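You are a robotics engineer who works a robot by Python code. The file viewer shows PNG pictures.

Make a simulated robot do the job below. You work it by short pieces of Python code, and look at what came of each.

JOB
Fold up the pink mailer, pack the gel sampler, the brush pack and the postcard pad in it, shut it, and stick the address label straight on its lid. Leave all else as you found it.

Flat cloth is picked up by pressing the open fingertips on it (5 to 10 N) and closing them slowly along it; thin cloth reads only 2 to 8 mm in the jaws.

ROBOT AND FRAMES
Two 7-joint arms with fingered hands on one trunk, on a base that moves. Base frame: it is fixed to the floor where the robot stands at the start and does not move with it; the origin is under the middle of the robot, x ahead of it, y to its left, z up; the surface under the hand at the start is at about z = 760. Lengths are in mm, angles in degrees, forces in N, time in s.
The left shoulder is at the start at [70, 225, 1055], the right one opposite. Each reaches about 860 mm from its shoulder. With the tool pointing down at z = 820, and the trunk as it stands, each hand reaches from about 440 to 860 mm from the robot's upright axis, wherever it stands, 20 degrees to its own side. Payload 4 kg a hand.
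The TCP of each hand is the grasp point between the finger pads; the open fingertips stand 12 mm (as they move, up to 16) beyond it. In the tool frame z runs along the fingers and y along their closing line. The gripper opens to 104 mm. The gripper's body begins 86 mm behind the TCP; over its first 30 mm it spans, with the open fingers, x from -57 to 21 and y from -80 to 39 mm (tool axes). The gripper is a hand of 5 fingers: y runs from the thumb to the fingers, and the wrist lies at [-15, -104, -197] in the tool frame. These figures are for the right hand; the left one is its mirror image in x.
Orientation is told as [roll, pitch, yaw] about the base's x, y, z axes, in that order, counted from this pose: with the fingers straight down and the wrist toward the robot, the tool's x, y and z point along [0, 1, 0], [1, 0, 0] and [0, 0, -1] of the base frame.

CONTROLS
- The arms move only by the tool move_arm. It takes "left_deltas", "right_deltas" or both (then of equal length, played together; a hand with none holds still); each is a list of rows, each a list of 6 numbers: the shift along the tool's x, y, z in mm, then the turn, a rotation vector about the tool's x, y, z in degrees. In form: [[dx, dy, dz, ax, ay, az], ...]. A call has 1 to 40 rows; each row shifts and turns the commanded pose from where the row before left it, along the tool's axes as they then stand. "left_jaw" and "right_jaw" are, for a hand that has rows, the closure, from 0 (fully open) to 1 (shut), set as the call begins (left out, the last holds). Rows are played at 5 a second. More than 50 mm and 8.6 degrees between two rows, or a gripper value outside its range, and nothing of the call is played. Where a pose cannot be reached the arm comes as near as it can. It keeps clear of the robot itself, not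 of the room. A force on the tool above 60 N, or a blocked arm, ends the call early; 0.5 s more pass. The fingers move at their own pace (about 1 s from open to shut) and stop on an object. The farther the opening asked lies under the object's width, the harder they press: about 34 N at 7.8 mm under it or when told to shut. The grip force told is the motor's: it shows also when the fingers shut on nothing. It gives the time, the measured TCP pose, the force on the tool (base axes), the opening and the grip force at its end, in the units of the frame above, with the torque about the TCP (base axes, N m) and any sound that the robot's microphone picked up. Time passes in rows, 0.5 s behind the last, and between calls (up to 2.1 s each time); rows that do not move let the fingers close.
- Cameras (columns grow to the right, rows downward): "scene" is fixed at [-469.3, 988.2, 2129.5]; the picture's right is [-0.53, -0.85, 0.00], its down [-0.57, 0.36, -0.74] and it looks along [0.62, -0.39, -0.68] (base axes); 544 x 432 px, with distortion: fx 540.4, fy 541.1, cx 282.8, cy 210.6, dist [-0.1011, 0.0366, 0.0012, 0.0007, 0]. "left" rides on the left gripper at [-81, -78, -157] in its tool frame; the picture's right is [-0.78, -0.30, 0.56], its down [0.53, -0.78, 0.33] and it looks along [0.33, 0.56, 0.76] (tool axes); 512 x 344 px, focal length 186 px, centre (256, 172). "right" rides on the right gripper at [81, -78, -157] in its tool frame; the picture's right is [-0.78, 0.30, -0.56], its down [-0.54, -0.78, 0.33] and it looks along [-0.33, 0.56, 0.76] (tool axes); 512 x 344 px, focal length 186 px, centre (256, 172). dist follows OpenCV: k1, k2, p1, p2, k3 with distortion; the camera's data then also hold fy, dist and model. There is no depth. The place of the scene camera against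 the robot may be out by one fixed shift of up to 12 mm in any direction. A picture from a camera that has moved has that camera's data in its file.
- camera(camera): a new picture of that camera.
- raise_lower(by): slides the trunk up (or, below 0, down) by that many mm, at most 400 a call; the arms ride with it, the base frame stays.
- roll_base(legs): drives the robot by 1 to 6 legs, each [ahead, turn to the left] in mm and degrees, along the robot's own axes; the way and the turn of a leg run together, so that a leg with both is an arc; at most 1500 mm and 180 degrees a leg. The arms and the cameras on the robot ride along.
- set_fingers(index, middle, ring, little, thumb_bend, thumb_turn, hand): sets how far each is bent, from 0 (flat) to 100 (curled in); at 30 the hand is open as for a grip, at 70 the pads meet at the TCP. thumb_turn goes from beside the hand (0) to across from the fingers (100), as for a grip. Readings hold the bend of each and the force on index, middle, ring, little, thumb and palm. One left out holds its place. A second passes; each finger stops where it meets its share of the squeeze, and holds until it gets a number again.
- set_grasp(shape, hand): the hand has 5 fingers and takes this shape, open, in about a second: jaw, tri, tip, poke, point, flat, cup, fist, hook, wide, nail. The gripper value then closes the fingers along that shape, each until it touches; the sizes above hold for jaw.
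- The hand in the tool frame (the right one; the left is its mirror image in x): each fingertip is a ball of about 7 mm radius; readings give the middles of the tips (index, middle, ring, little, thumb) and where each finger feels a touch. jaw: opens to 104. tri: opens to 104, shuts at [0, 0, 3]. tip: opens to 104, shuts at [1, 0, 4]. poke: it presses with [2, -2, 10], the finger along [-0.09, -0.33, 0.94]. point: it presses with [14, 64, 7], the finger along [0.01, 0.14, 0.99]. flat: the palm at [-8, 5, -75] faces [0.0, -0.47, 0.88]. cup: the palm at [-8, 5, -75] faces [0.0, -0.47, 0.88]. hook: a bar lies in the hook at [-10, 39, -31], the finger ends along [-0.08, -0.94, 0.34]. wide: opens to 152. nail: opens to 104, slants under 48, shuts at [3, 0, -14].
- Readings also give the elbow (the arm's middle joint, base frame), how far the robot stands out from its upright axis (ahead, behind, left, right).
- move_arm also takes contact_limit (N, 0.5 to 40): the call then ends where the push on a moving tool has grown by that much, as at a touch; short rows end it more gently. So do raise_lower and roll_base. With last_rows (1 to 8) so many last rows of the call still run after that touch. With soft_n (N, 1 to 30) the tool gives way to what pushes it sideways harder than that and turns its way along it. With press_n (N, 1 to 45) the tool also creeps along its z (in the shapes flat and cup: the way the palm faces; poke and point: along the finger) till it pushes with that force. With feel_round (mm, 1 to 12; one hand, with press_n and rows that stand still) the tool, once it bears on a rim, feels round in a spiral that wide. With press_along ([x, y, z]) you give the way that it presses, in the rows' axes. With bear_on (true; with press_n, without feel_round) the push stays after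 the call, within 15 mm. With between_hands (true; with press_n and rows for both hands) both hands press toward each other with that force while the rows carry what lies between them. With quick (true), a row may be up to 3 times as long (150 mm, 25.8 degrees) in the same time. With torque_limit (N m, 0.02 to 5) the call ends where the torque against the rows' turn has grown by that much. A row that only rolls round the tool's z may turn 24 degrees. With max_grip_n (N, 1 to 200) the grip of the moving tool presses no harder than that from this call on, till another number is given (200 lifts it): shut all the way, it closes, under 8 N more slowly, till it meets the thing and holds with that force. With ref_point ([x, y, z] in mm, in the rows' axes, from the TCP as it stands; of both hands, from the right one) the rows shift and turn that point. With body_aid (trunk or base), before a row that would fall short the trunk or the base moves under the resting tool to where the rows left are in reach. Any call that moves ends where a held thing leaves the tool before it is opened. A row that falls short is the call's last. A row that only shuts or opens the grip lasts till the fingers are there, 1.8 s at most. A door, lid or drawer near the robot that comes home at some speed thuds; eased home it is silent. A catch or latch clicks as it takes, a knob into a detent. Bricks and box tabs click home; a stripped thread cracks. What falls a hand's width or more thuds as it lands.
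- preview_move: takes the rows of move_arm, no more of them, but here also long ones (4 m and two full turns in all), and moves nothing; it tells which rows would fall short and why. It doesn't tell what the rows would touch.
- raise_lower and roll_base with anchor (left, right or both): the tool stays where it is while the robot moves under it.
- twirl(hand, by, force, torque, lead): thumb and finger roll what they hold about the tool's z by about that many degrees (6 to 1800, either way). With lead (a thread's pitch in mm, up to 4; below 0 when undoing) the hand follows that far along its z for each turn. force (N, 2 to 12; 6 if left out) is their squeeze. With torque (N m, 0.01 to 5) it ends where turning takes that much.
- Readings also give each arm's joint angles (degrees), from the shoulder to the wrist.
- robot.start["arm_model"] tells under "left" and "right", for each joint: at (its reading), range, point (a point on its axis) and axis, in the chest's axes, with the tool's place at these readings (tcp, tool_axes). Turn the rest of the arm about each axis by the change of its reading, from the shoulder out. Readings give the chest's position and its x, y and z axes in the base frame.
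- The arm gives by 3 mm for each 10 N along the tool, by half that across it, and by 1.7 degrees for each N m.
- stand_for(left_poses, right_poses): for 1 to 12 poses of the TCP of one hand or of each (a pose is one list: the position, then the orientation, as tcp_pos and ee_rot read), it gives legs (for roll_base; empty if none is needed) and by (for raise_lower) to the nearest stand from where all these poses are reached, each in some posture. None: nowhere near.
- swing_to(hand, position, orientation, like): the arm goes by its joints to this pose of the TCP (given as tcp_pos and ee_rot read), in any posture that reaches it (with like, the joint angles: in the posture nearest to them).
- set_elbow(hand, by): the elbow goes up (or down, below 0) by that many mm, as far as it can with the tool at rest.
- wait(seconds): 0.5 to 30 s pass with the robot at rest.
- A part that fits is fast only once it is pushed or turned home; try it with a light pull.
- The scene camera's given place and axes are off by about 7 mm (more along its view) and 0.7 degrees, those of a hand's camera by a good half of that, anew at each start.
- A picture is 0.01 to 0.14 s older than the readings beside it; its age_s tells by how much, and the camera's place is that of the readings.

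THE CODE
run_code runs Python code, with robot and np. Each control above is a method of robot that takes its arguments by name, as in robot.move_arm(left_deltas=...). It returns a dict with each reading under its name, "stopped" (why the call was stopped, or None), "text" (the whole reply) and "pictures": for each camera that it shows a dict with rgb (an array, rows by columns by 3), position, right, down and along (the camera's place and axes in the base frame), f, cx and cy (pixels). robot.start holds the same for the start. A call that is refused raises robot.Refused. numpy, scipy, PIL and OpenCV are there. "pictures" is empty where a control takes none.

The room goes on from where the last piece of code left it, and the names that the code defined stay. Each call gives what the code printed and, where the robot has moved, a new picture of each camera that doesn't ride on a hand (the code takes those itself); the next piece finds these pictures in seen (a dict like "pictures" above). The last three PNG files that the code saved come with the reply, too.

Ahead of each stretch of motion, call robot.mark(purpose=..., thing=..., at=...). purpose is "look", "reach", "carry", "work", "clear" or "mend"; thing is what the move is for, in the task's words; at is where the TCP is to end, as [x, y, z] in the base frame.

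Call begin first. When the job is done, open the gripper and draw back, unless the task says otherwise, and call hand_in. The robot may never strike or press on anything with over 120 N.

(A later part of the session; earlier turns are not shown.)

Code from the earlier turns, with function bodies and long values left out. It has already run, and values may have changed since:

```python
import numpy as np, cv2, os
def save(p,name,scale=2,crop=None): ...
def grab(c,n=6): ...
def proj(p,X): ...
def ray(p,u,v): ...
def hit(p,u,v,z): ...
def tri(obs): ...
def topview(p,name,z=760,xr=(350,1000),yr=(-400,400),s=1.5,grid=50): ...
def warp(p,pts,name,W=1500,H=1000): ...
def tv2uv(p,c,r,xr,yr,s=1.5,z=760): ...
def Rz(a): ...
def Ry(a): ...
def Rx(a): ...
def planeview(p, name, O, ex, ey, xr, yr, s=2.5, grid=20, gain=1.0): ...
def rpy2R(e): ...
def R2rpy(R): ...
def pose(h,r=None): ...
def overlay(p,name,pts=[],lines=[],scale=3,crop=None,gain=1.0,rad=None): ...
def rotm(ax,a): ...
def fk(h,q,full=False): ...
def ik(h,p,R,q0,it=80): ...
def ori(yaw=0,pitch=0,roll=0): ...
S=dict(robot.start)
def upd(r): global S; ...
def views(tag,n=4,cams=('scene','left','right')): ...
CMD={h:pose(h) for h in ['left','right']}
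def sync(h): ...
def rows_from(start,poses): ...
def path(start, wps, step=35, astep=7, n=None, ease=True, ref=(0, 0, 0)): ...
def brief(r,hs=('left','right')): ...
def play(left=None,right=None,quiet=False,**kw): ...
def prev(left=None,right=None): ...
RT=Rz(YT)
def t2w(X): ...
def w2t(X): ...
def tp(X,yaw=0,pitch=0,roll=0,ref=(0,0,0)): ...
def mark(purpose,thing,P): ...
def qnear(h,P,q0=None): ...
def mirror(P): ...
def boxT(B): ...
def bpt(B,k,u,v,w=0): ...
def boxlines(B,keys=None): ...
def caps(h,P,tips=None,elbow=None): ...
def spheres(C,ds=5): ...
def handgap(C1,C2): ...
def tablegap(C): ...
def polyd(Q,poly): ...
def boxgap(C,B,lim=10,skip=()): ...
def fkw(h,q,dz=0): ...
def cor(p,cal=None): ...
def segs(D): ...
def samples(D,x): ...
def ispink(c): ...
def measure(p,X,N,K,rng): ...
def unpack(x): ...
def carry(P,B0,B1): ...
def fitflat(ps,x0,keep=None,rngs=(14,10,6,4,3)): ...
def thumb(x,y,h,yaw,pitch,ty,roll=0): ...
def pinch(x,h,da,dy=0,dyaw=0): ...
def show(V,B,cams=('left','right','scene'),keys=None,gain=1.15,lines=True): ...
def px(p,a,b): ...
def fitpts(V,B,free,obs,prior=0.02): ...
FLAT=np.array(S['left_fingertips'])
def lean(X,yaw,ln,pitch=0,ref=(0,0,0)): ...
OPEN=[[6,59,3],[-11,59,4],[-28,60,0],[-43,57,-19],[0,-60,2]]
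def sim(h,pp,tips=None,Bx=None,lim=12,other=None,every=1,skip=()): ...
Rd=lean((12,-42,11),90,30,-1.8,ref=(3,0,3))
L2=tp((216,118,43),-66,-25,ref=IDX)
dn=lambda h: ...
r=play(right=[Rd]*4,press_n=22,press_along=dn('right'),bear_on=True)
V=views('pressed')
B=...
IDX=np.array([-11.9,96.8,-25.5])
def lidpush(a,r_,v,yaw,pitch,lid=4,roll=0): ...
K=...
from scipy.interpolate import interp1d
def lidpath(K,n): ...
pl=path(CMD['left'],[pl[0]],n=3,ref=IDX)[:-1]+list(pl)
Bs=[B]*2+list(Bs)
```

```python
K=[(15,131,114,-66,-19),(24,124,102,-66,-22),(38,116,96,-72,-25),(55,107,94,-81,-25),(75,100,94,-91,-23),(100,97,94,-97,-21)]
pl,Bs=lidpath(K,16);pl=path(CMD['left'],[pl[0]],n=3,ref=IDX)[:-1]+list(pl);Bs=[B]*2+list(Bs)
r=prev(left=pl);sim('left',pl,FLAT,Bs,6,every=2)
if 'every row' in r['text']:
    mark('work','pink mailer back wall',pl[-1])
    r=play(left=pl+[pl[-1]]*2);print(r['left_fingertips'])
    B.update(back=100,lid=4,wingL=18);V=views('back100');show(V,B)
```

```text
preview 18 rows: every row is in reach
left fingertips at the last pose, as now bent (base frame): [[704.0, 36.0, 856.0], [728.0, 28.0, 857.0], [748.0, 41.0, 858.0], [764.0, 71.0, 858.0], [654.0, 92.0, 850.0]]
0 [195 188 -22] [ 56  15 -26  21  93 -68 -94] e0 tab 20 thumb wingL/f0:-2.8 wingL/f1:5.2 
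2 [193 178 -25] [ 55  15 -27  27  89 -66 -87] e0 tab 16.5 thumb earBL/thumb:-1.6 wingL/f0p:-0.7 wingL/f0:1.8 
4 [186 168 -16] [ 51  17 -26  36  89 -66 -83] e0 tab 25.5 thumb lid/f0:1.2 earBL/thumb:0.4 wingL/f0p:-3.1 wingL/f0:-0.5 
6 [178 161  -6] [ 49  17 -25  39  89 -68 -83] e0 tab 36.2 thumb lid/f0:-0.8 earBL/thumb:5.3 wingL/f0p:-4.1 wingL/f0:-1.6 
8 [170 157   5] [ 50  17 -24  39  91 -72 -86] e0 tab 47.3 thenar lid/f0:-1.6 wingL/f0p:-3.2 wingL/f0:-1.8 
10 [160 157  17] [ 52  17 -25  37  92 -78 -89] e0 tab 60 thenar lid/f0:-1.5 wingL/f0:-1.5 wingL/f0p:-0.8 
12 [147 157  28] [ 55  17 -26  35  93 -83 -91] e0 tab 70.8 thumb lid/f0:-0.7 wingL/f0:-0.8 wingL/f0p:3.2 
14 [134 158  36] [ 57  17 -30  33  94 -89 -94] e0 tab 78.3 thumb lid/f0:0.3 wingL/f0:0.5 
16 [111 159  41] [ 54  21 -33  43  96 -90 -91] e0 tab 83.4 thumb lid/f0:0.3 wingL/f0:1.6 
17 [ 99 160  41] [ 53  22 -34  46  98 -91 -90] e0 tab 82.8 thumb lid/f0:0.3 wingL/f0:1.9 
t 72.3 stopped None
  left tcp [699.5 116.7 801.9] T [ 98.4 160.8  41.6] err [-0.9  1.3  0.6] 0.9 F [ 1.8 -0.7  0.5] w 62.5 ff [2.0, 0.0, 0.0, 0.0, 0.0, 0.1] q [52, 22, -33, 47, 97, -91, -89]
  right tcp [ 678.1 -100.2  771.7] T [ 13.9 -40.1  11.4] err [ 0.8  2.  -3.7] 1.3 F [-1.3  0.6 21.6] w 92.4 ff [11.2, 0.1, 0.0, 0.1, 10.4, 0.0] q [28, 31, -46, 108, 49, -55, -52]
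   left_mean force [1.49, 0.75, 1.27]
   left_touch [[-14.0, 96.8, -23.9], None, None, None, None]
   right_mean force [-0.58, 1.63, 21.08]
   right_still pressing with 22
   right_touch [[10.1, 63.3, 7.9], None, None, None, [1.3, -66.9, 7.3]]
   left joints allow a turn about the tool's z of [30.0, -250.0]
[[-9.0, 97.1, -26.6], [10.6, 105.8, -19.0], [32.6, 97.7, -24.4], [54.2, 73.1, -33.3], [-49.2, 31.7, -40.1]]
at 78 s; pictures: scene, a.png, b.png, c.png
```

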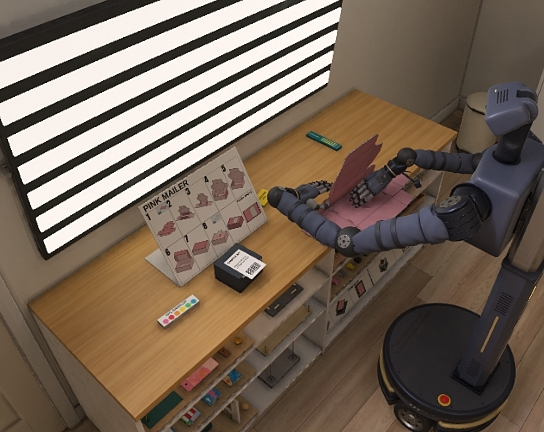

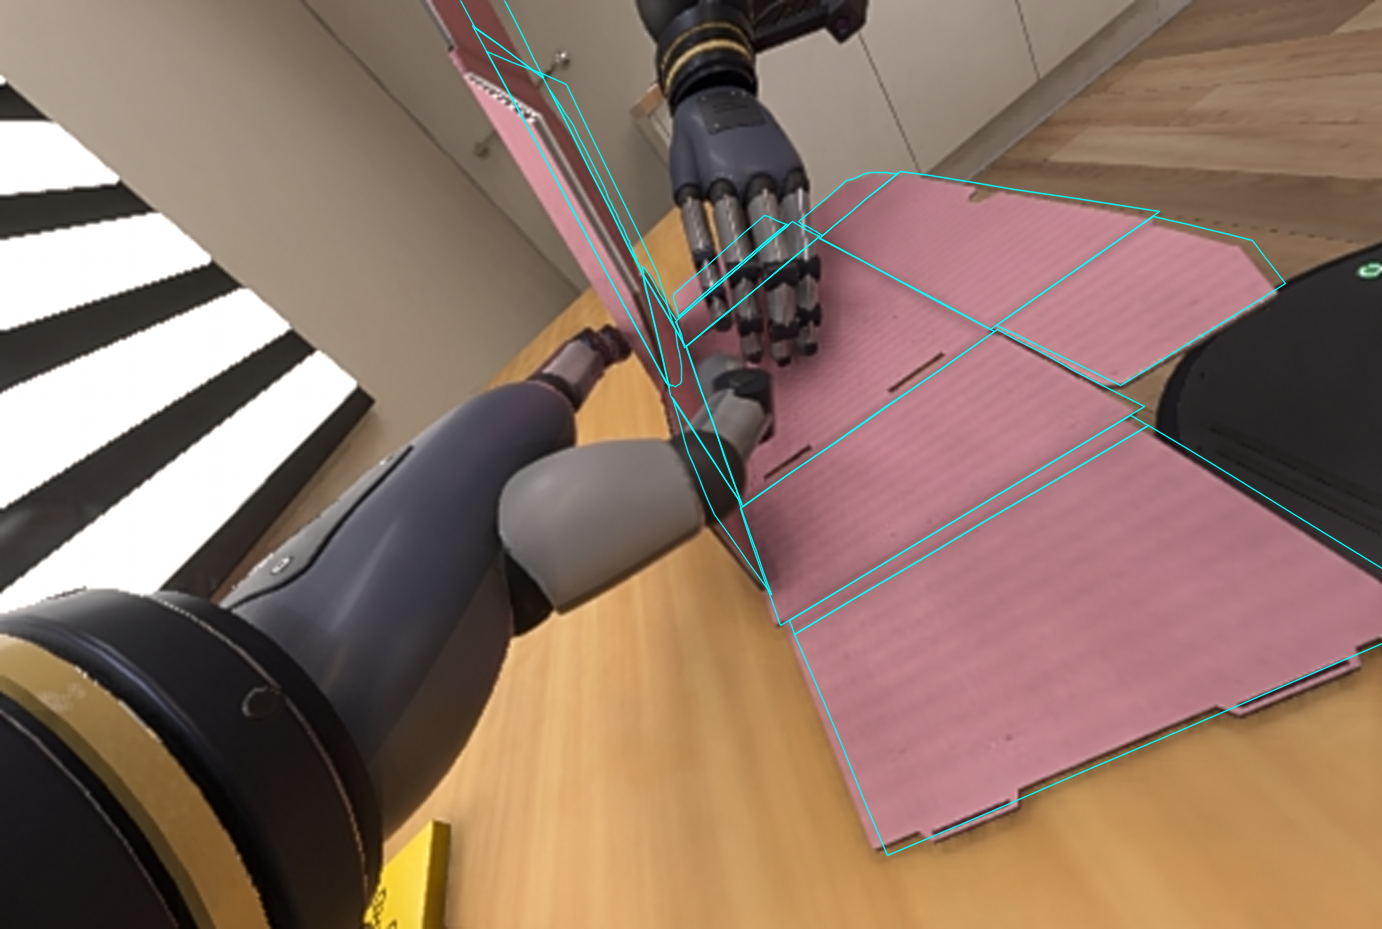

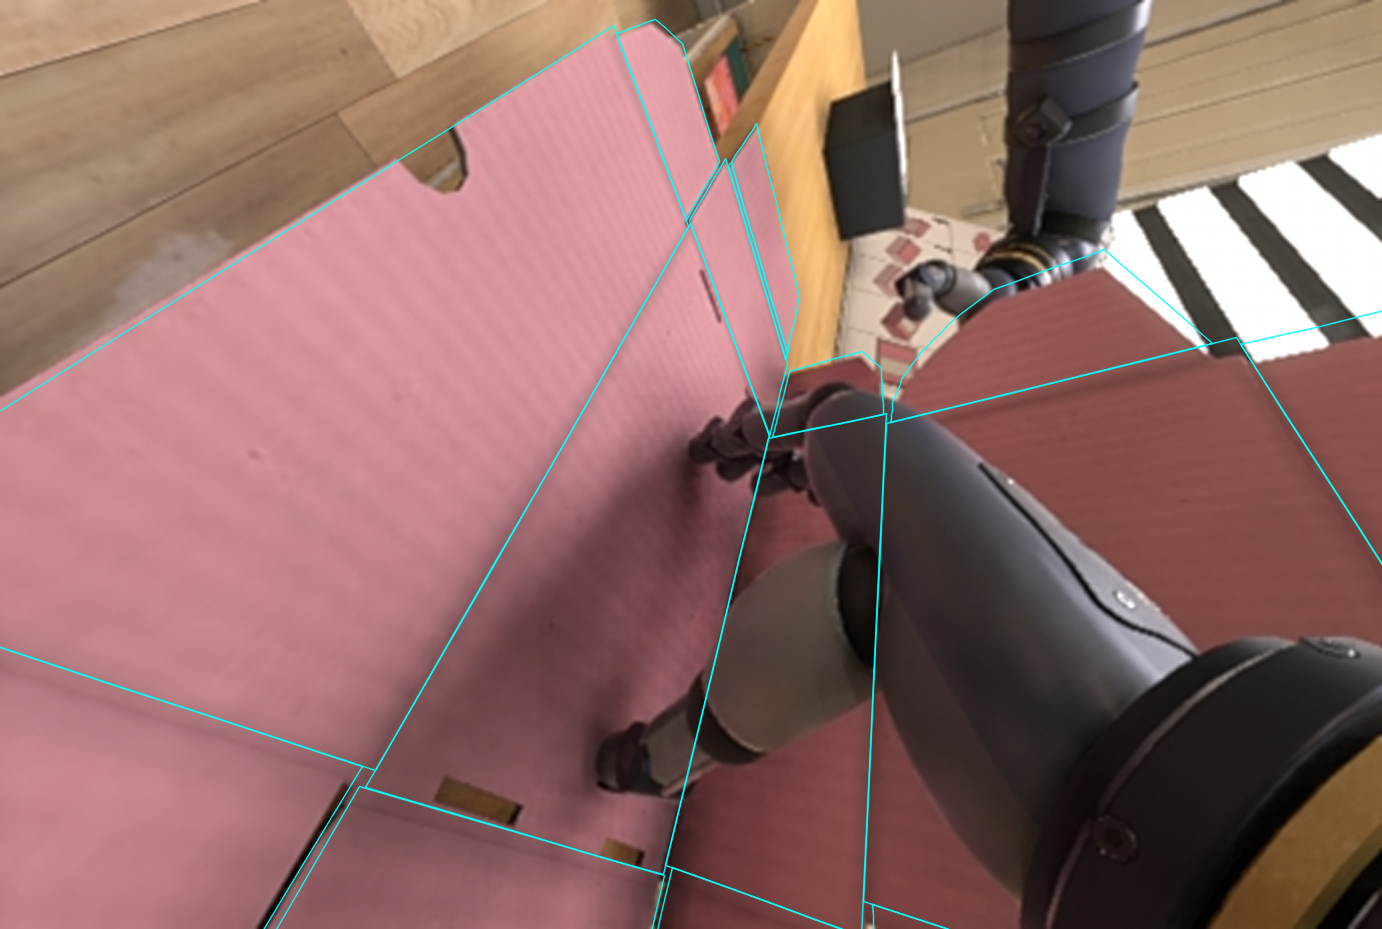

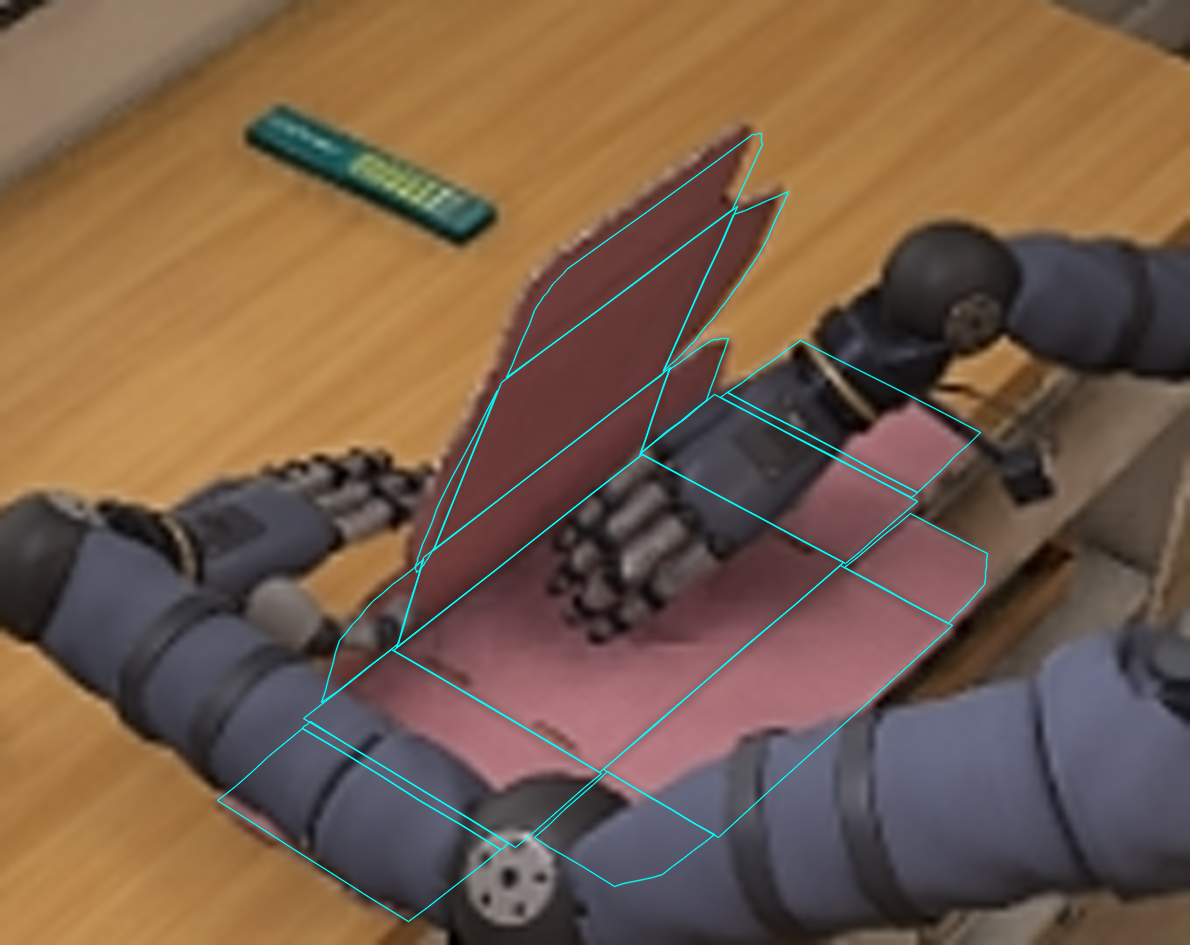

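```python
pl,_=lidpath([(100,97,94,-97,-21),(72,100,96,-92,-22)],5);pl=list(pl)[1:]
mark('clear','pink mailer back wall',pl[-1])
r=play(left=pl+[pl[-1]]*2)
B.update(back=82,lid=0,wingL=12);V=views('backrel',2);show(V,B)
```

```text
t 80.3 stopped None
  left tcp [738.3 129.3 796. ] T [139.2 161.3  35.7] err [-0.7  0.5  0.3] 0.4 F [ 1.2  0.4 -0.4] w 61.0 ff [0.9, 0.0, 0.0, 0.0, 0.0, 0.0] q [61, 16, -33, 26, 96, -89, -98]
  right tcp [ 678.2 -100.2  771.8] T [ 14.  -40.1  11.5] err [ 0.9  2.  -3.6] 1.4 F [ 0.   0.4 21.2] w 91.9 ff [11.2, 0.0, 0.0, 0.0, 10.3, 0.0] q [28, 31, -46, 108, 49, -55, -52]
   left_mean force [1.09, 0.15, -0.23]
   left_touch [[-17.0, 94.9, -28.7], None, None, None, None]
   right_mean force [-0.75, 1.2, 21.4]
   right_still pressing with 22
   right_touch [[10.2, 63.3, 8.4], None, None, None, [1.3, -67.2, 7.6]]
   left joints allow a turn about the tool's z of [0.0, -210.0]
at 83 s; pictures: scene, a.png, b.png, c.png
```

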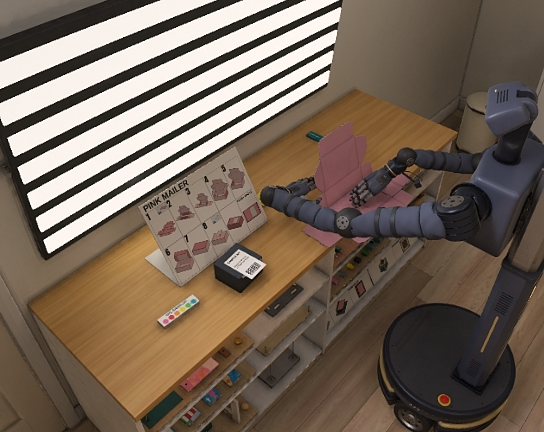

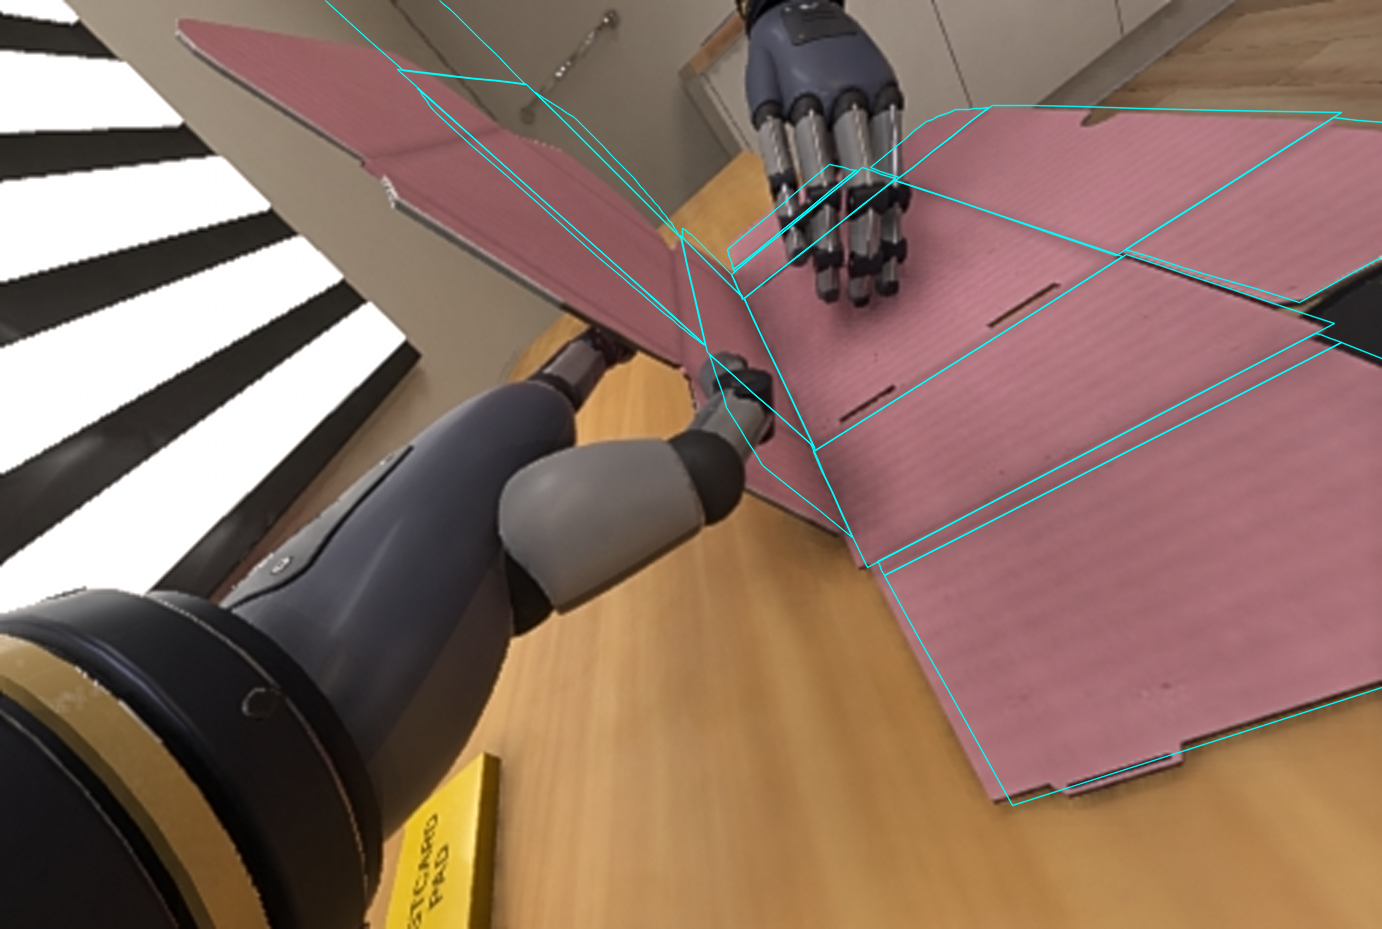

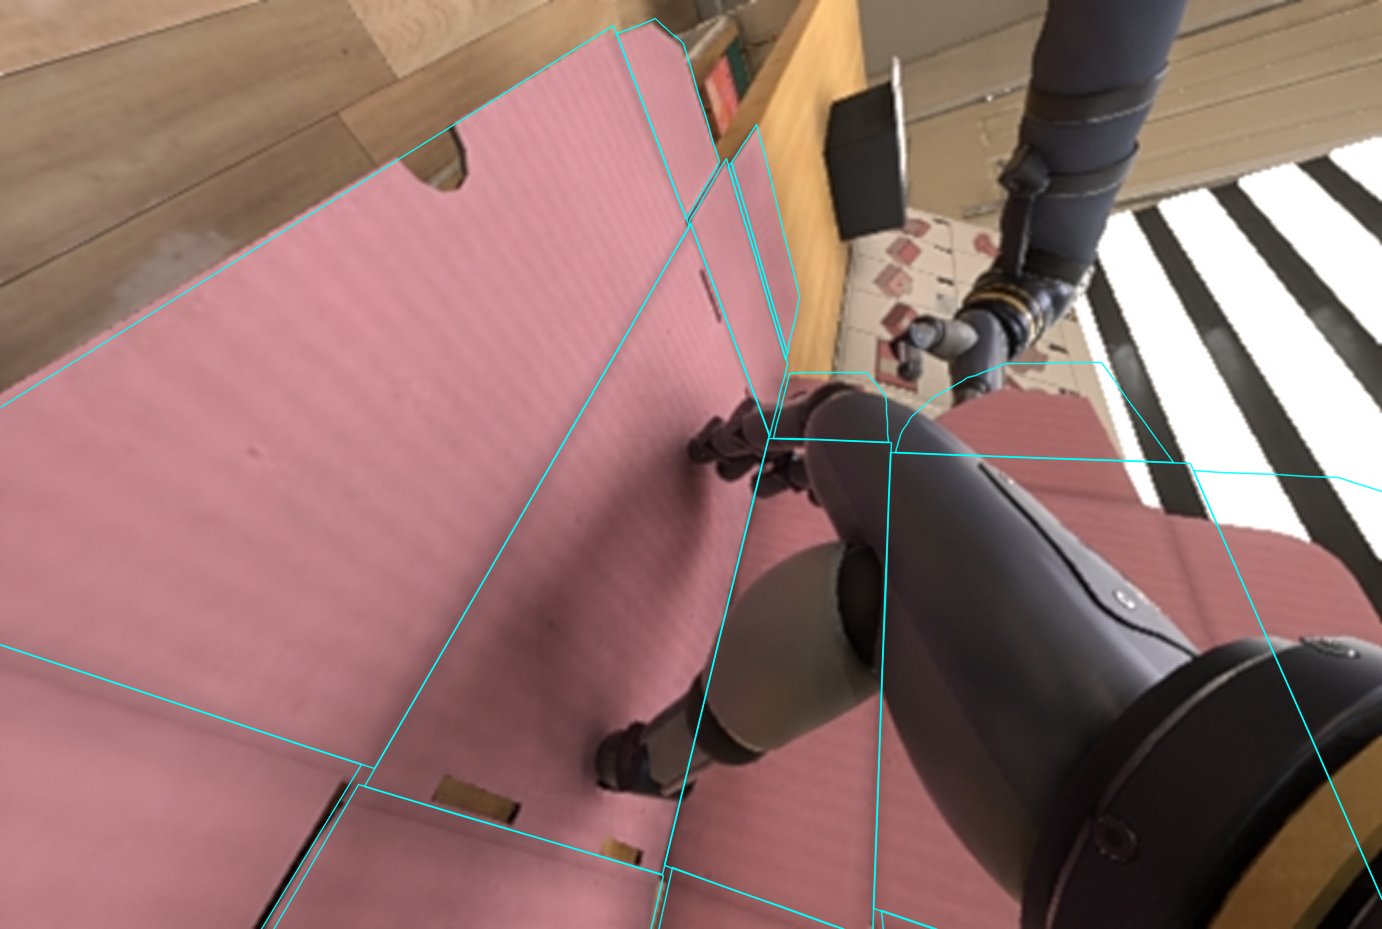

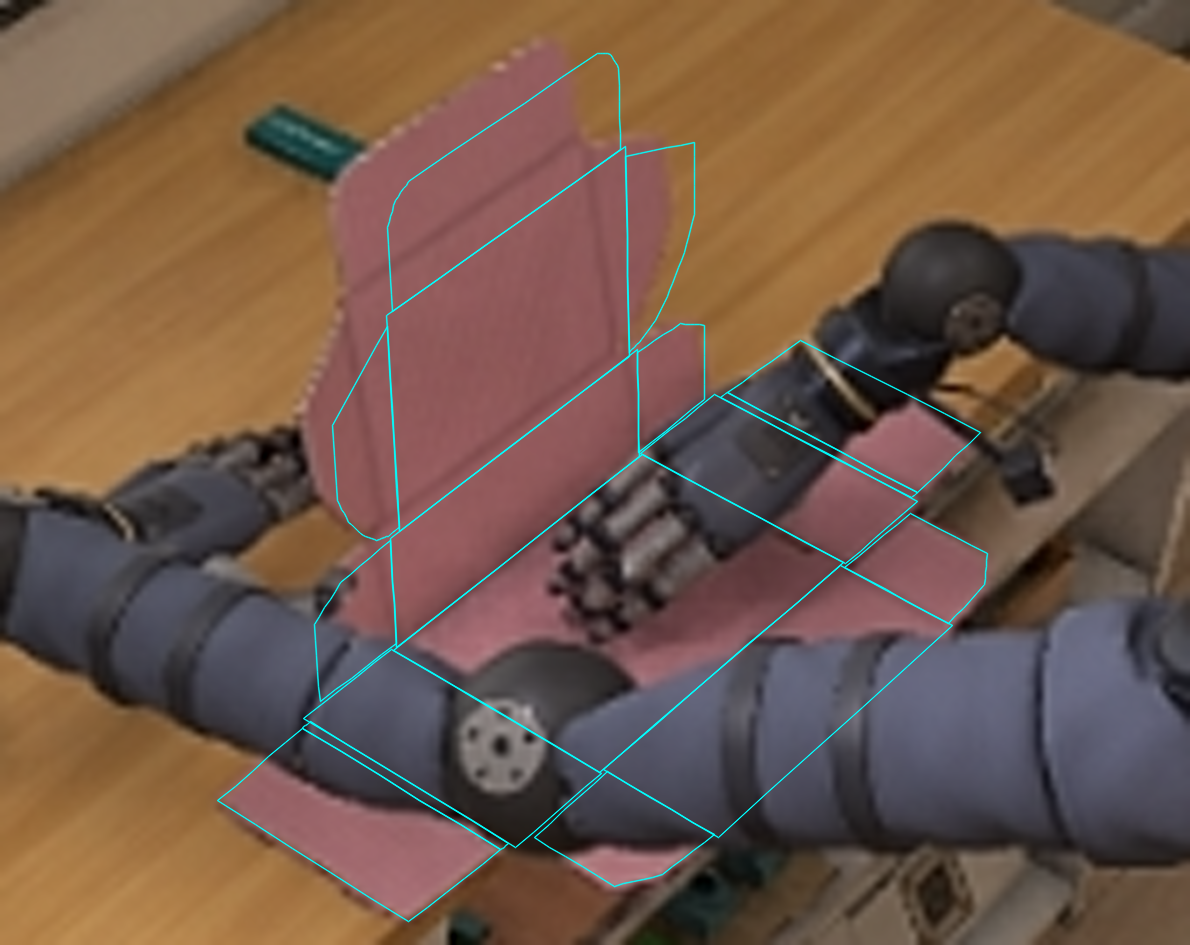

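```python
B.update(back=50,lid=0,wingL=15,x=15.8,y=-12,yaw=-1.5)
def bt(u,v,h): return np.r_[(Rz(B['yaw'])@[u,v,0])[:2]+[B['x'],B['y']],h]
pl,_=lidpath([(72,100,96,-92,-22),(55,106,108,-82,-24),(42,112,118,-75,-24)],5);pl=list(pl)[1:]
off=CMD['right'][0]-pose('right')[0];print(off)
Rs=tp(bt(6,-226,34),18)
W=[(CMD['right'][0]+RT@[0,-12,28],CMD['right'][1]),lean((8,-150,62),52,14),Rs]
pr=[CMD['right']]*3+path(CMD['right'],W,step=40,astep=8)
r=prev(left=pl,right=pr);sim('right',pr,OPEN,B,12,every=2)
for a in (100,120,140,160): print(a,boxgap(caps('right',tp(bt(6,-226,13),18),OPEN),dict(B,back=a),30,skip=('base','sideR','front','innerR','spineR')))
if 'every row' in r['text']:
    mark('reach','pink mailer side panel',Rs)
    r=play(left=pl,right=pr,right_jaw=0.12);print(r['right_fingertips'])
    V=views('rside',2);show(V,B)
```

```text
[-0.23938081 -2.13828382  3.59679422]
preview 17 rows: every row is in reach
left fingertips at the last pose, as now bent (base frame): [[792.0, 85.0, 831.0], [816.0, 87.0, 830.0], [830.0, 107.0, 831.0], [834.0, 140.0, 829.0], [724.0, 119.0, 819.0]]
right fingertips at the last pose, as now bent (base frame): [[782.0, -251.0, 775.0], [793.0, -263.0, 774.0], [803.0, -278.0, 778.0], [810.0, -291.0, 797.0], [691.0, -325.0, 778.0]]
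0 [ 13 -42  15] [ 29  31 -46 108  50 -57 -51] e0 tab 3.9 f0 base/f0:1.9 base/thumb:2.5 base/f1:9.5 
2 [ 13 -42  15] [ 30  32 -47 108  50 -56 -51] e0 tab 3.9 f0 base/f0:1.9 base/thumb:2.5 base/f1:9.5 
4 [ 13 -58  45] [ 32  35 -45 112  53 -59 -47] e0 tab 33.9 thumb  
6 [ 11 -89  55] [ 29  38 -41 115  51 -60 -34] e0 tab 40.5 thumb  
8 [   9 -121   61] [ 26  41 -36 117  49 -61 -21] e0 tab 43.4 thumb  
10 [   8 -153   62] [ 23  44 -32 118  48 -62  -9] e0 tab 44.1 thumb  
12 [  10 -186   57] [ 22  46 -30 118  45 -65   3] e0 tab 41.3 thumb  
14 [  13 -218   44] [ 21  47 -28 116  42 -68  14] e0 tab 32.6 thumb  
16 [  16 -238   34] [ 21  48 -28 114  41 -69  21] e0 tab 22.8 f1  
100 earBR/f0:19.9 earBR/f0p:22.8
120 earBR/f0:18.9 earBR/f0p:19.8
140 earBR/f0:18.5 earBR/f0p:26.6
160 earBR/f0:18.7
t 87.2 stopped stopped in row 7 (right hand): the held thing left the tool; the commanded pose is now the measured one
  left tcp [761.7 157.1 768.6] T [169.8 181.    8.3] err [ 2.5  0.7 -1.4] 0.4 F [-0.3 -0.4 -0.6] w 60.9 ff [0.0, 0.1, 0.0, 0.0, 0.1, 0.1] q [54, 19, -28, 33, 96, -76, -90]
  right tcp [ 683.4 -117.2  788.6] T [ 13.9 -57.9  28.3] err [ -2.  180.2  -5.7] 75.5 F [-0.5 -0.4 -0.1] w 91.2 ff [0.0, 0.0, 0.0, 0.1, 0.0, 0.0] q [29, 34, -44, 111, 51, -58, -49]
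   left joints allow a turn about the tool's z of [10.0, -190.0]
   right joints allow a turn about the tool's z of [80.0, -220.0]
   stopped in row 7 (right hand) the held thing left the tool; the commanded pose is now the measured one
[[5.7, 52.9, 4.0], [-11.1, 52.8, 4.7], [-26.7, 53.7, 0.8], [-42.8, 52.8, -16.9], [0.2, -53.4, 3.6]]
at 87 s; pictures: scene, a.png, b.png, c.png
```

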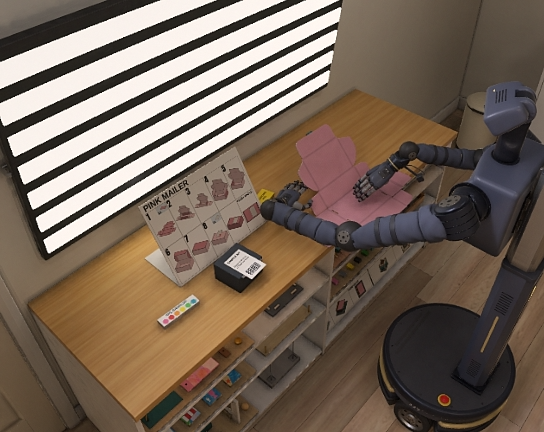

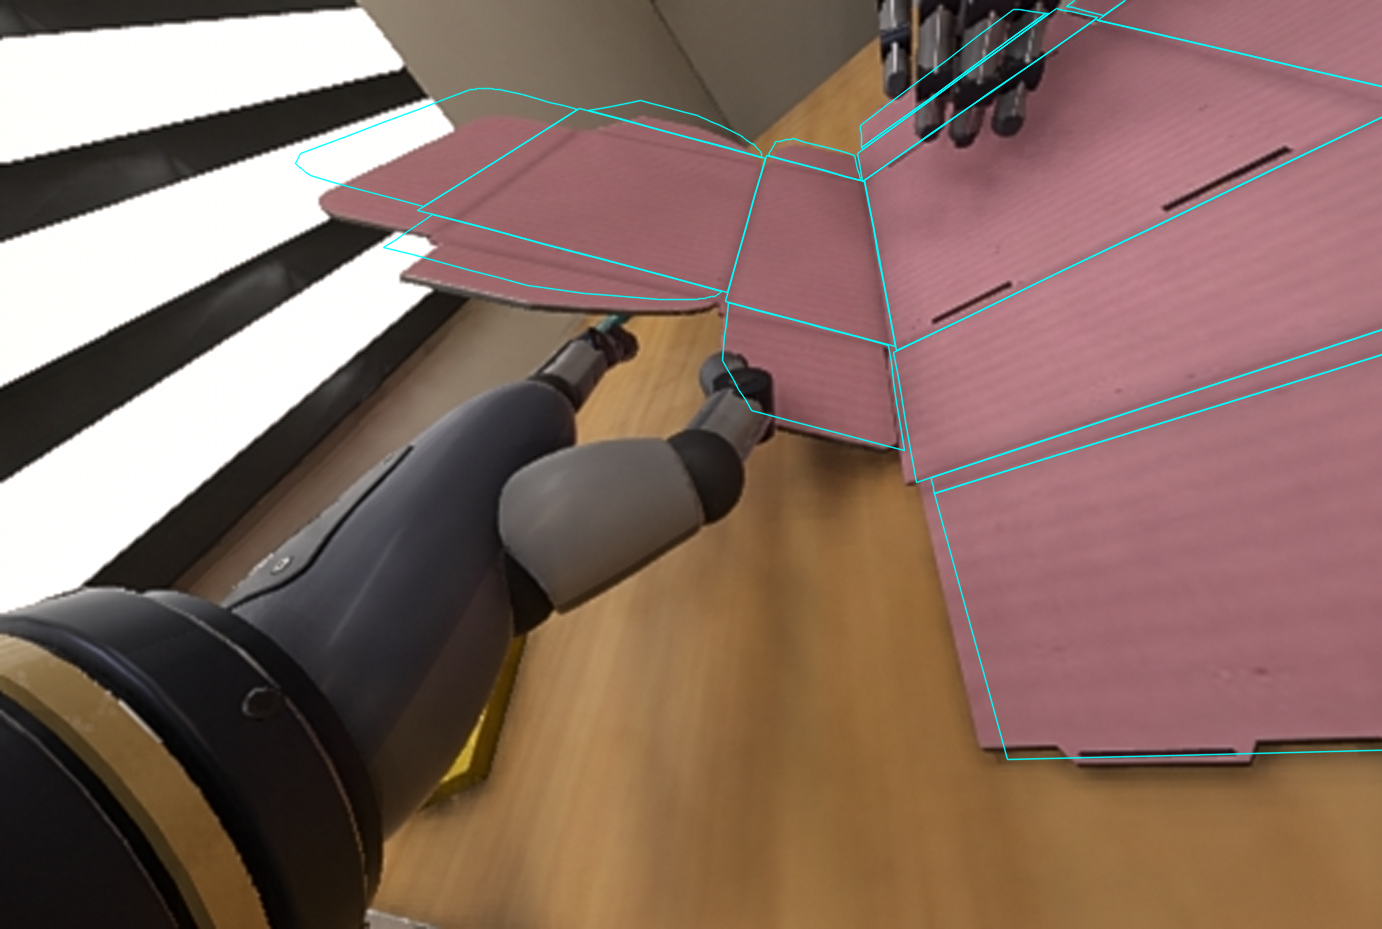

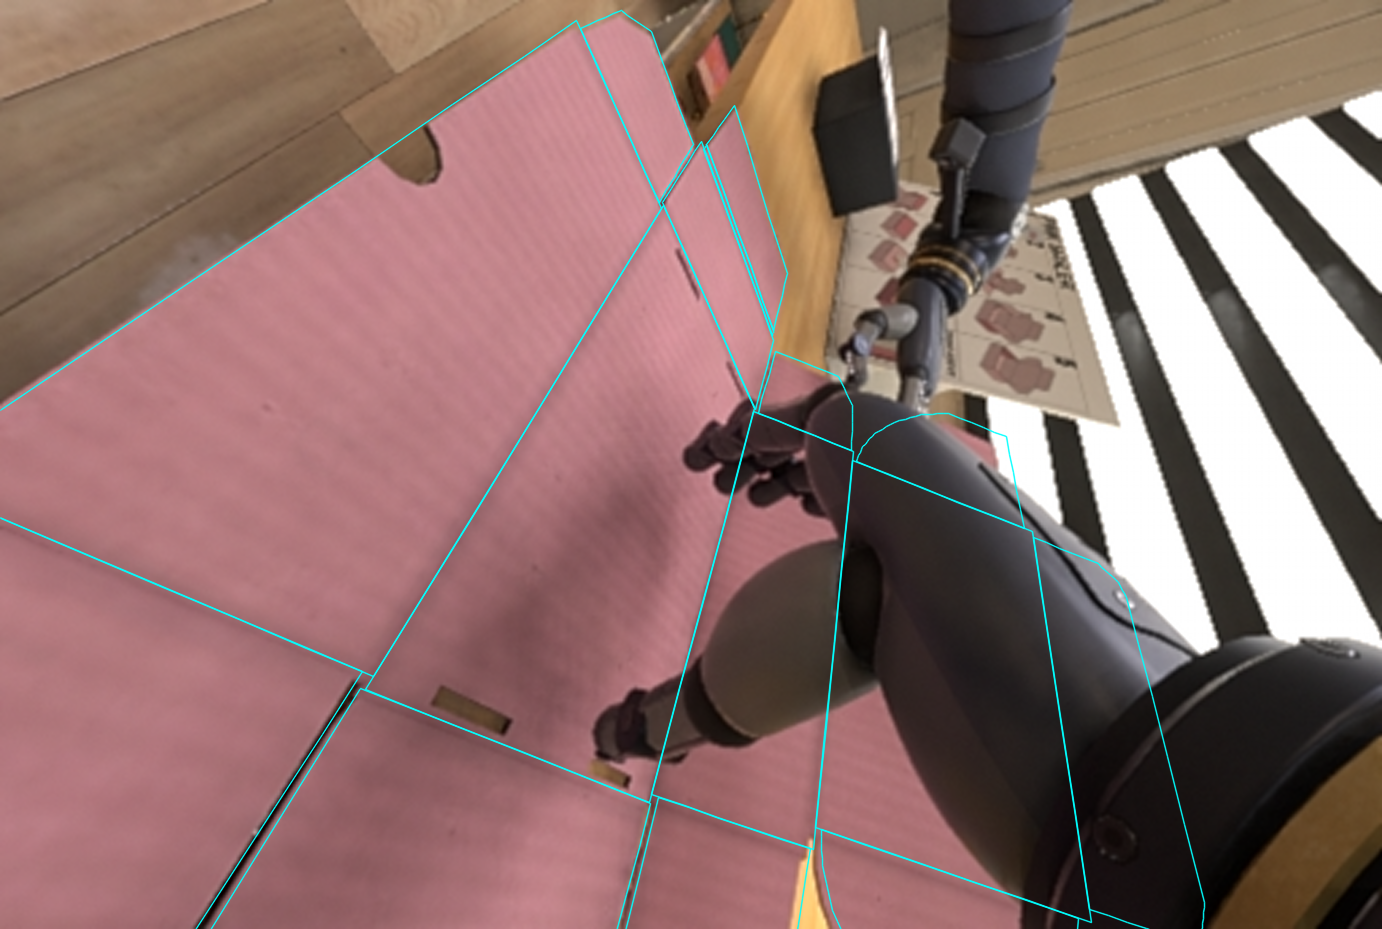

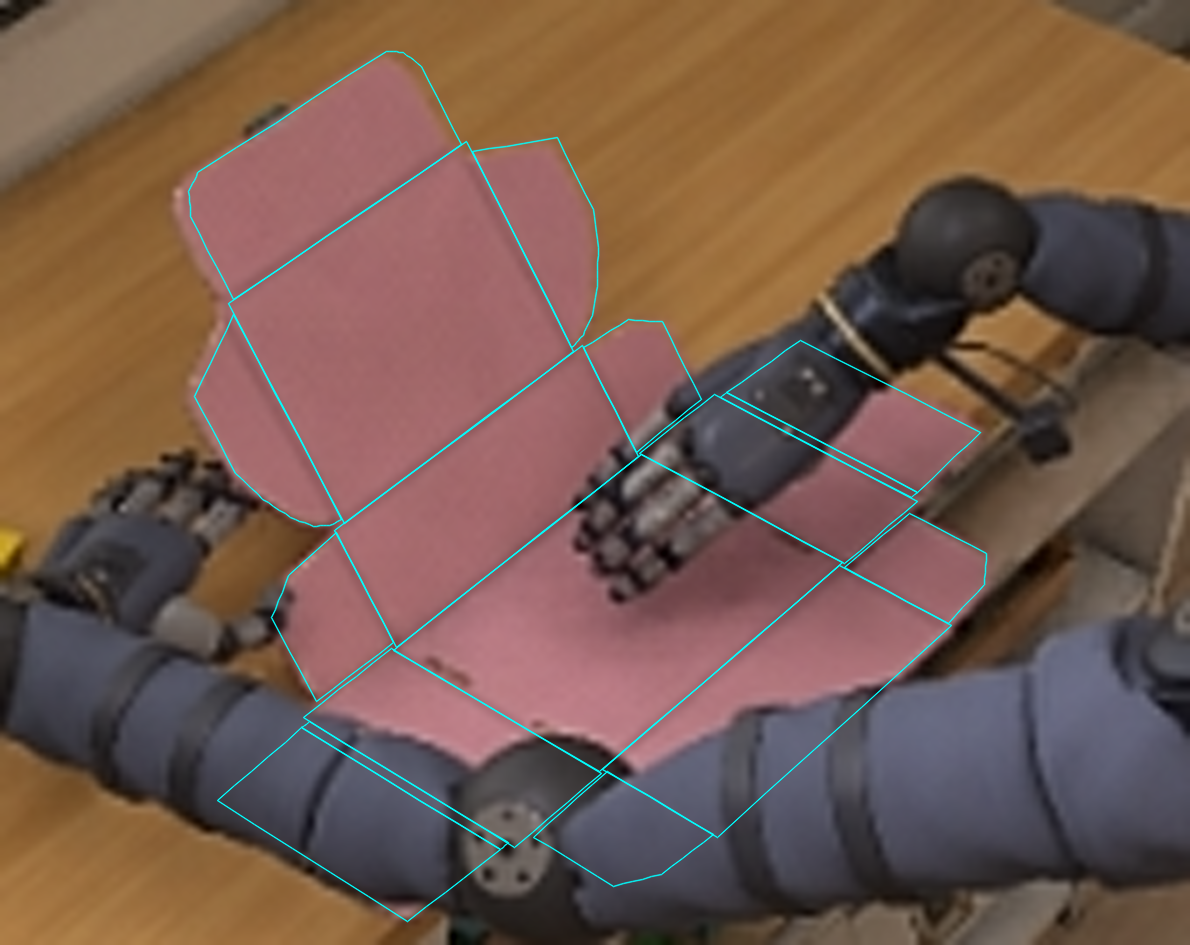

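```python
B.update(back=48,lid=-1,x=16.5)
Rs=tp(bt(6,-226,16),18)
pr=path(CMD['right'],[lean((10,-150,55),52,14),tp(bt(6,-222,34),21),Rs],step=42,astep=8.2)
mark('reach','pink mailer side panel',Rs)
r=play(right=pr,quiet=True)
r=play(right=[Rs]*4,press_n=30,bear_on=True);print(r['right_fingertips'])
K=[(44,112,118,-76,-24),(58,106,118,-84,-24),(75,104,118,-92,-22),(95,118,119,-98,-19),(115,135,120,-100,-14),(142,142,120,-100,-8)]
pl,Bs=lidpath(K,20);pl=list(pl);prev(left=pl);sim('left',pl,FLAT,list(Bs),8,every=2)
```

```text
t 91.3 stopped None
  left tcp [757.8 156.5 769.7] T [165.9 181.6   9.4] err [-3.9  0.6  1.1] 0.2 F [-0.5  0.5 -0.6] w 60.8 ff [0.0, 0.1, 0.0, 0.0, 0.1, 0.1] q [54, 19, -28, 33, 96, -76, -90]
  right tcp [ 740.8 -288.2  774.1] T [  18.2 -238.2   13.8] err [ 1.6 -0.1 -2.2] 1.0 F [ 0.3 -0.5 25.9] w 89.3 ff [0.1, 13.1, 0.0, 0.0, 14.1, 0.0] q [14, 39, -18, 112, 36, -71, 12]
   left_mean force [-0.01, -0.1, 0.02]
   right_mean force [0.24, -0.12, 17.6]
   right_still pressing with 30
   right_touch [None, [-9.1, 51.6, 11.0], None, None, [1.7, -60.6, 8.6]]
   right joints allow a turn about the tool's z of [110.0, -190.0]
[[5.7, 52.9, 4.0], [-10.9, 50.3, 3.1], [-26.7, 53.7, 0.8], [-42.8, 52.8, -16.9], [0.5, -54.4, 3.7]]
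preview 20 rows: every row is in reach
left fingertips at the last pose, as now bent (base frame): [[599.0, 32.0, 854.0], [623.0, 24.0, 850.0], [644.0, 36.0, 854.0], [661.0, 64.0, 859.0], [554.0, 92.0, 861.0]]
0 [167 181  13] [ 54  19 -28  33  95 -77 -91] e0 tab 55.3 thumb wingL/f0:4.8 wingL/f0p:5.5 
2 [161 181  20] [ 57  18 -28  29  95 -81 -94] e0 tab 63.1 thumb wingL/f0:4.8 wingL/f0p:7.9 
4 [154 182  27] [ 59  18 -28  26  95 -85 -97] e0 tab 69.5 thumb wingL/f0:4.8 
6 [145 183  36] [ 60  18 -30  26  94 -89 -97] e0 tab 78.2 thumb wingL/f0:4.8 
8 [135 183  44] [ 60  19 -32  29  95 -92 -97] e0 tab 86.4 thumb wingL/f0:4.8 
10 [120 185  58] [ 59  22 -35  38  97 -93 -93] e0 tab 99.4 thumb wingL/f0:5 
12 [101 187  68] [ 57  26 -38  48 100 -93 -89] e0 tab 109.4 thumb wingL/f0:5.1 
14 [ 78 190  76] [ 55  31 -42  59 103 -91 -83] e0 tab 116 f1 wingL/f0:5.3 
16 [ 50 193  76] [ 53  37 -45  70 104 -88 -79] e0 tab 110.8 f1 wingL/f0:5.4 
18 [ 20 196  64] [ 50  42 -48  80 104 -84 -75] e0 tab 92.9 f1 wingL/f0:5.4 
19 [  7 198  55] [ 48  44 -49  83 103 -82 -74] e0 tab 81 f1 wingL/f0:5.4
at 91 s; pictures: scene
```

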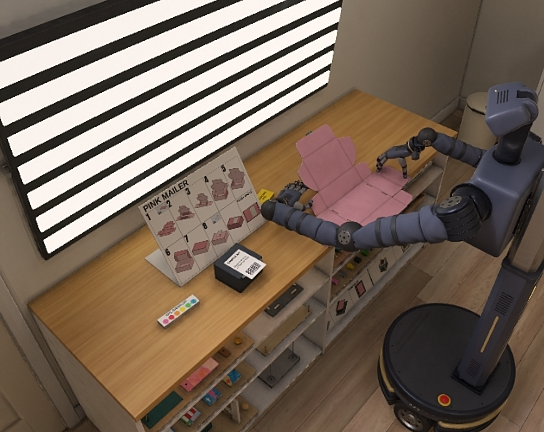

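```python
sync('left')
K=[(44,112,118,-76,-24),(58,106,118,-84,-24),(75,104,118,-92,-22),(95,118,119,-98,-19),(115,135,120,-100,-14),(146,142,120,-100,-8)]
pl,Bs=lidpath(K,18);pl=list(pl)
mark('work','pink mailer back wall',pl[-1])
r=play(left=pl+[pl[-1]]*2)
B.update(back=142,lid=4);V=views('back145',1);show(V,B)
r=upd(robot.wait(seconds=0.5));brief(r,['left'])
```

```text
t 95.6 stopped None
  left tcp [597.3 125.  809.4] T [  3.3 198.9  49.1] err [2.4 0.9 2.3] 0.3 F [ 2.6 -0.1  1.2] w 62.2 ff [1.8, 0.1, 0.0, 0.0, 0.0, 0.1] q [39, 37, -32, 84, 92, -92, -73]
  right tcp [ 741.3 -289.   771.2] T [  18.4 -239.1   10.9] err [ 1.8 -1.1 -5.1] 0.8 F [ 0.7  0.3 32.4] w 92.2 ff [2.1, 10.1, 0.1, 0.1, 19.3, 0.1] q [14, 39, -19, 112, 36, -71, 11]
   left_mean force [1.28, 1.02, 1.0]
   left_touch [[-12.9, 101.1, -21.9], None, None, None, None]
   right_mean force [0.87, -0.43, 29.28]
   right_still pressing with 30
   right_touch [[7.0, 54.3, 9.9], [-10.5, 52.5, 10.3], None, None, [3.1, -61.6, 7.7]]
   left joints allow a turn about the tool's z of [120.0, -150.0]
t 96.1 stopped None
  left tcp [597.4 124.9 809.5] T [  3.3 198.8  49.2] err [2.5 0.8 2.4] 0.3 F [2.2 1.2 1.6] w 62.2 ff [1.8, 0.1, 0.0, 0.0, 0.1, 0.1] q [39, 37, -32, 84, 92, -92, -73]
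   left_mean force [1.32, 1.37, 0.67]
   left_touch [[-13.5, 101.5, -21.8], None, None, None, None]
   right_mean force [0.64, -1.32, 30.77]
   right_still pressing with 30
   right_touch [[7.5, 54.2, 9.7], [-10.5, 53.2, 10.2], None, None, [3.5, -61.0, 8.1]]
at 96 s; pictures: scene, a.png, b.png, c.png
```

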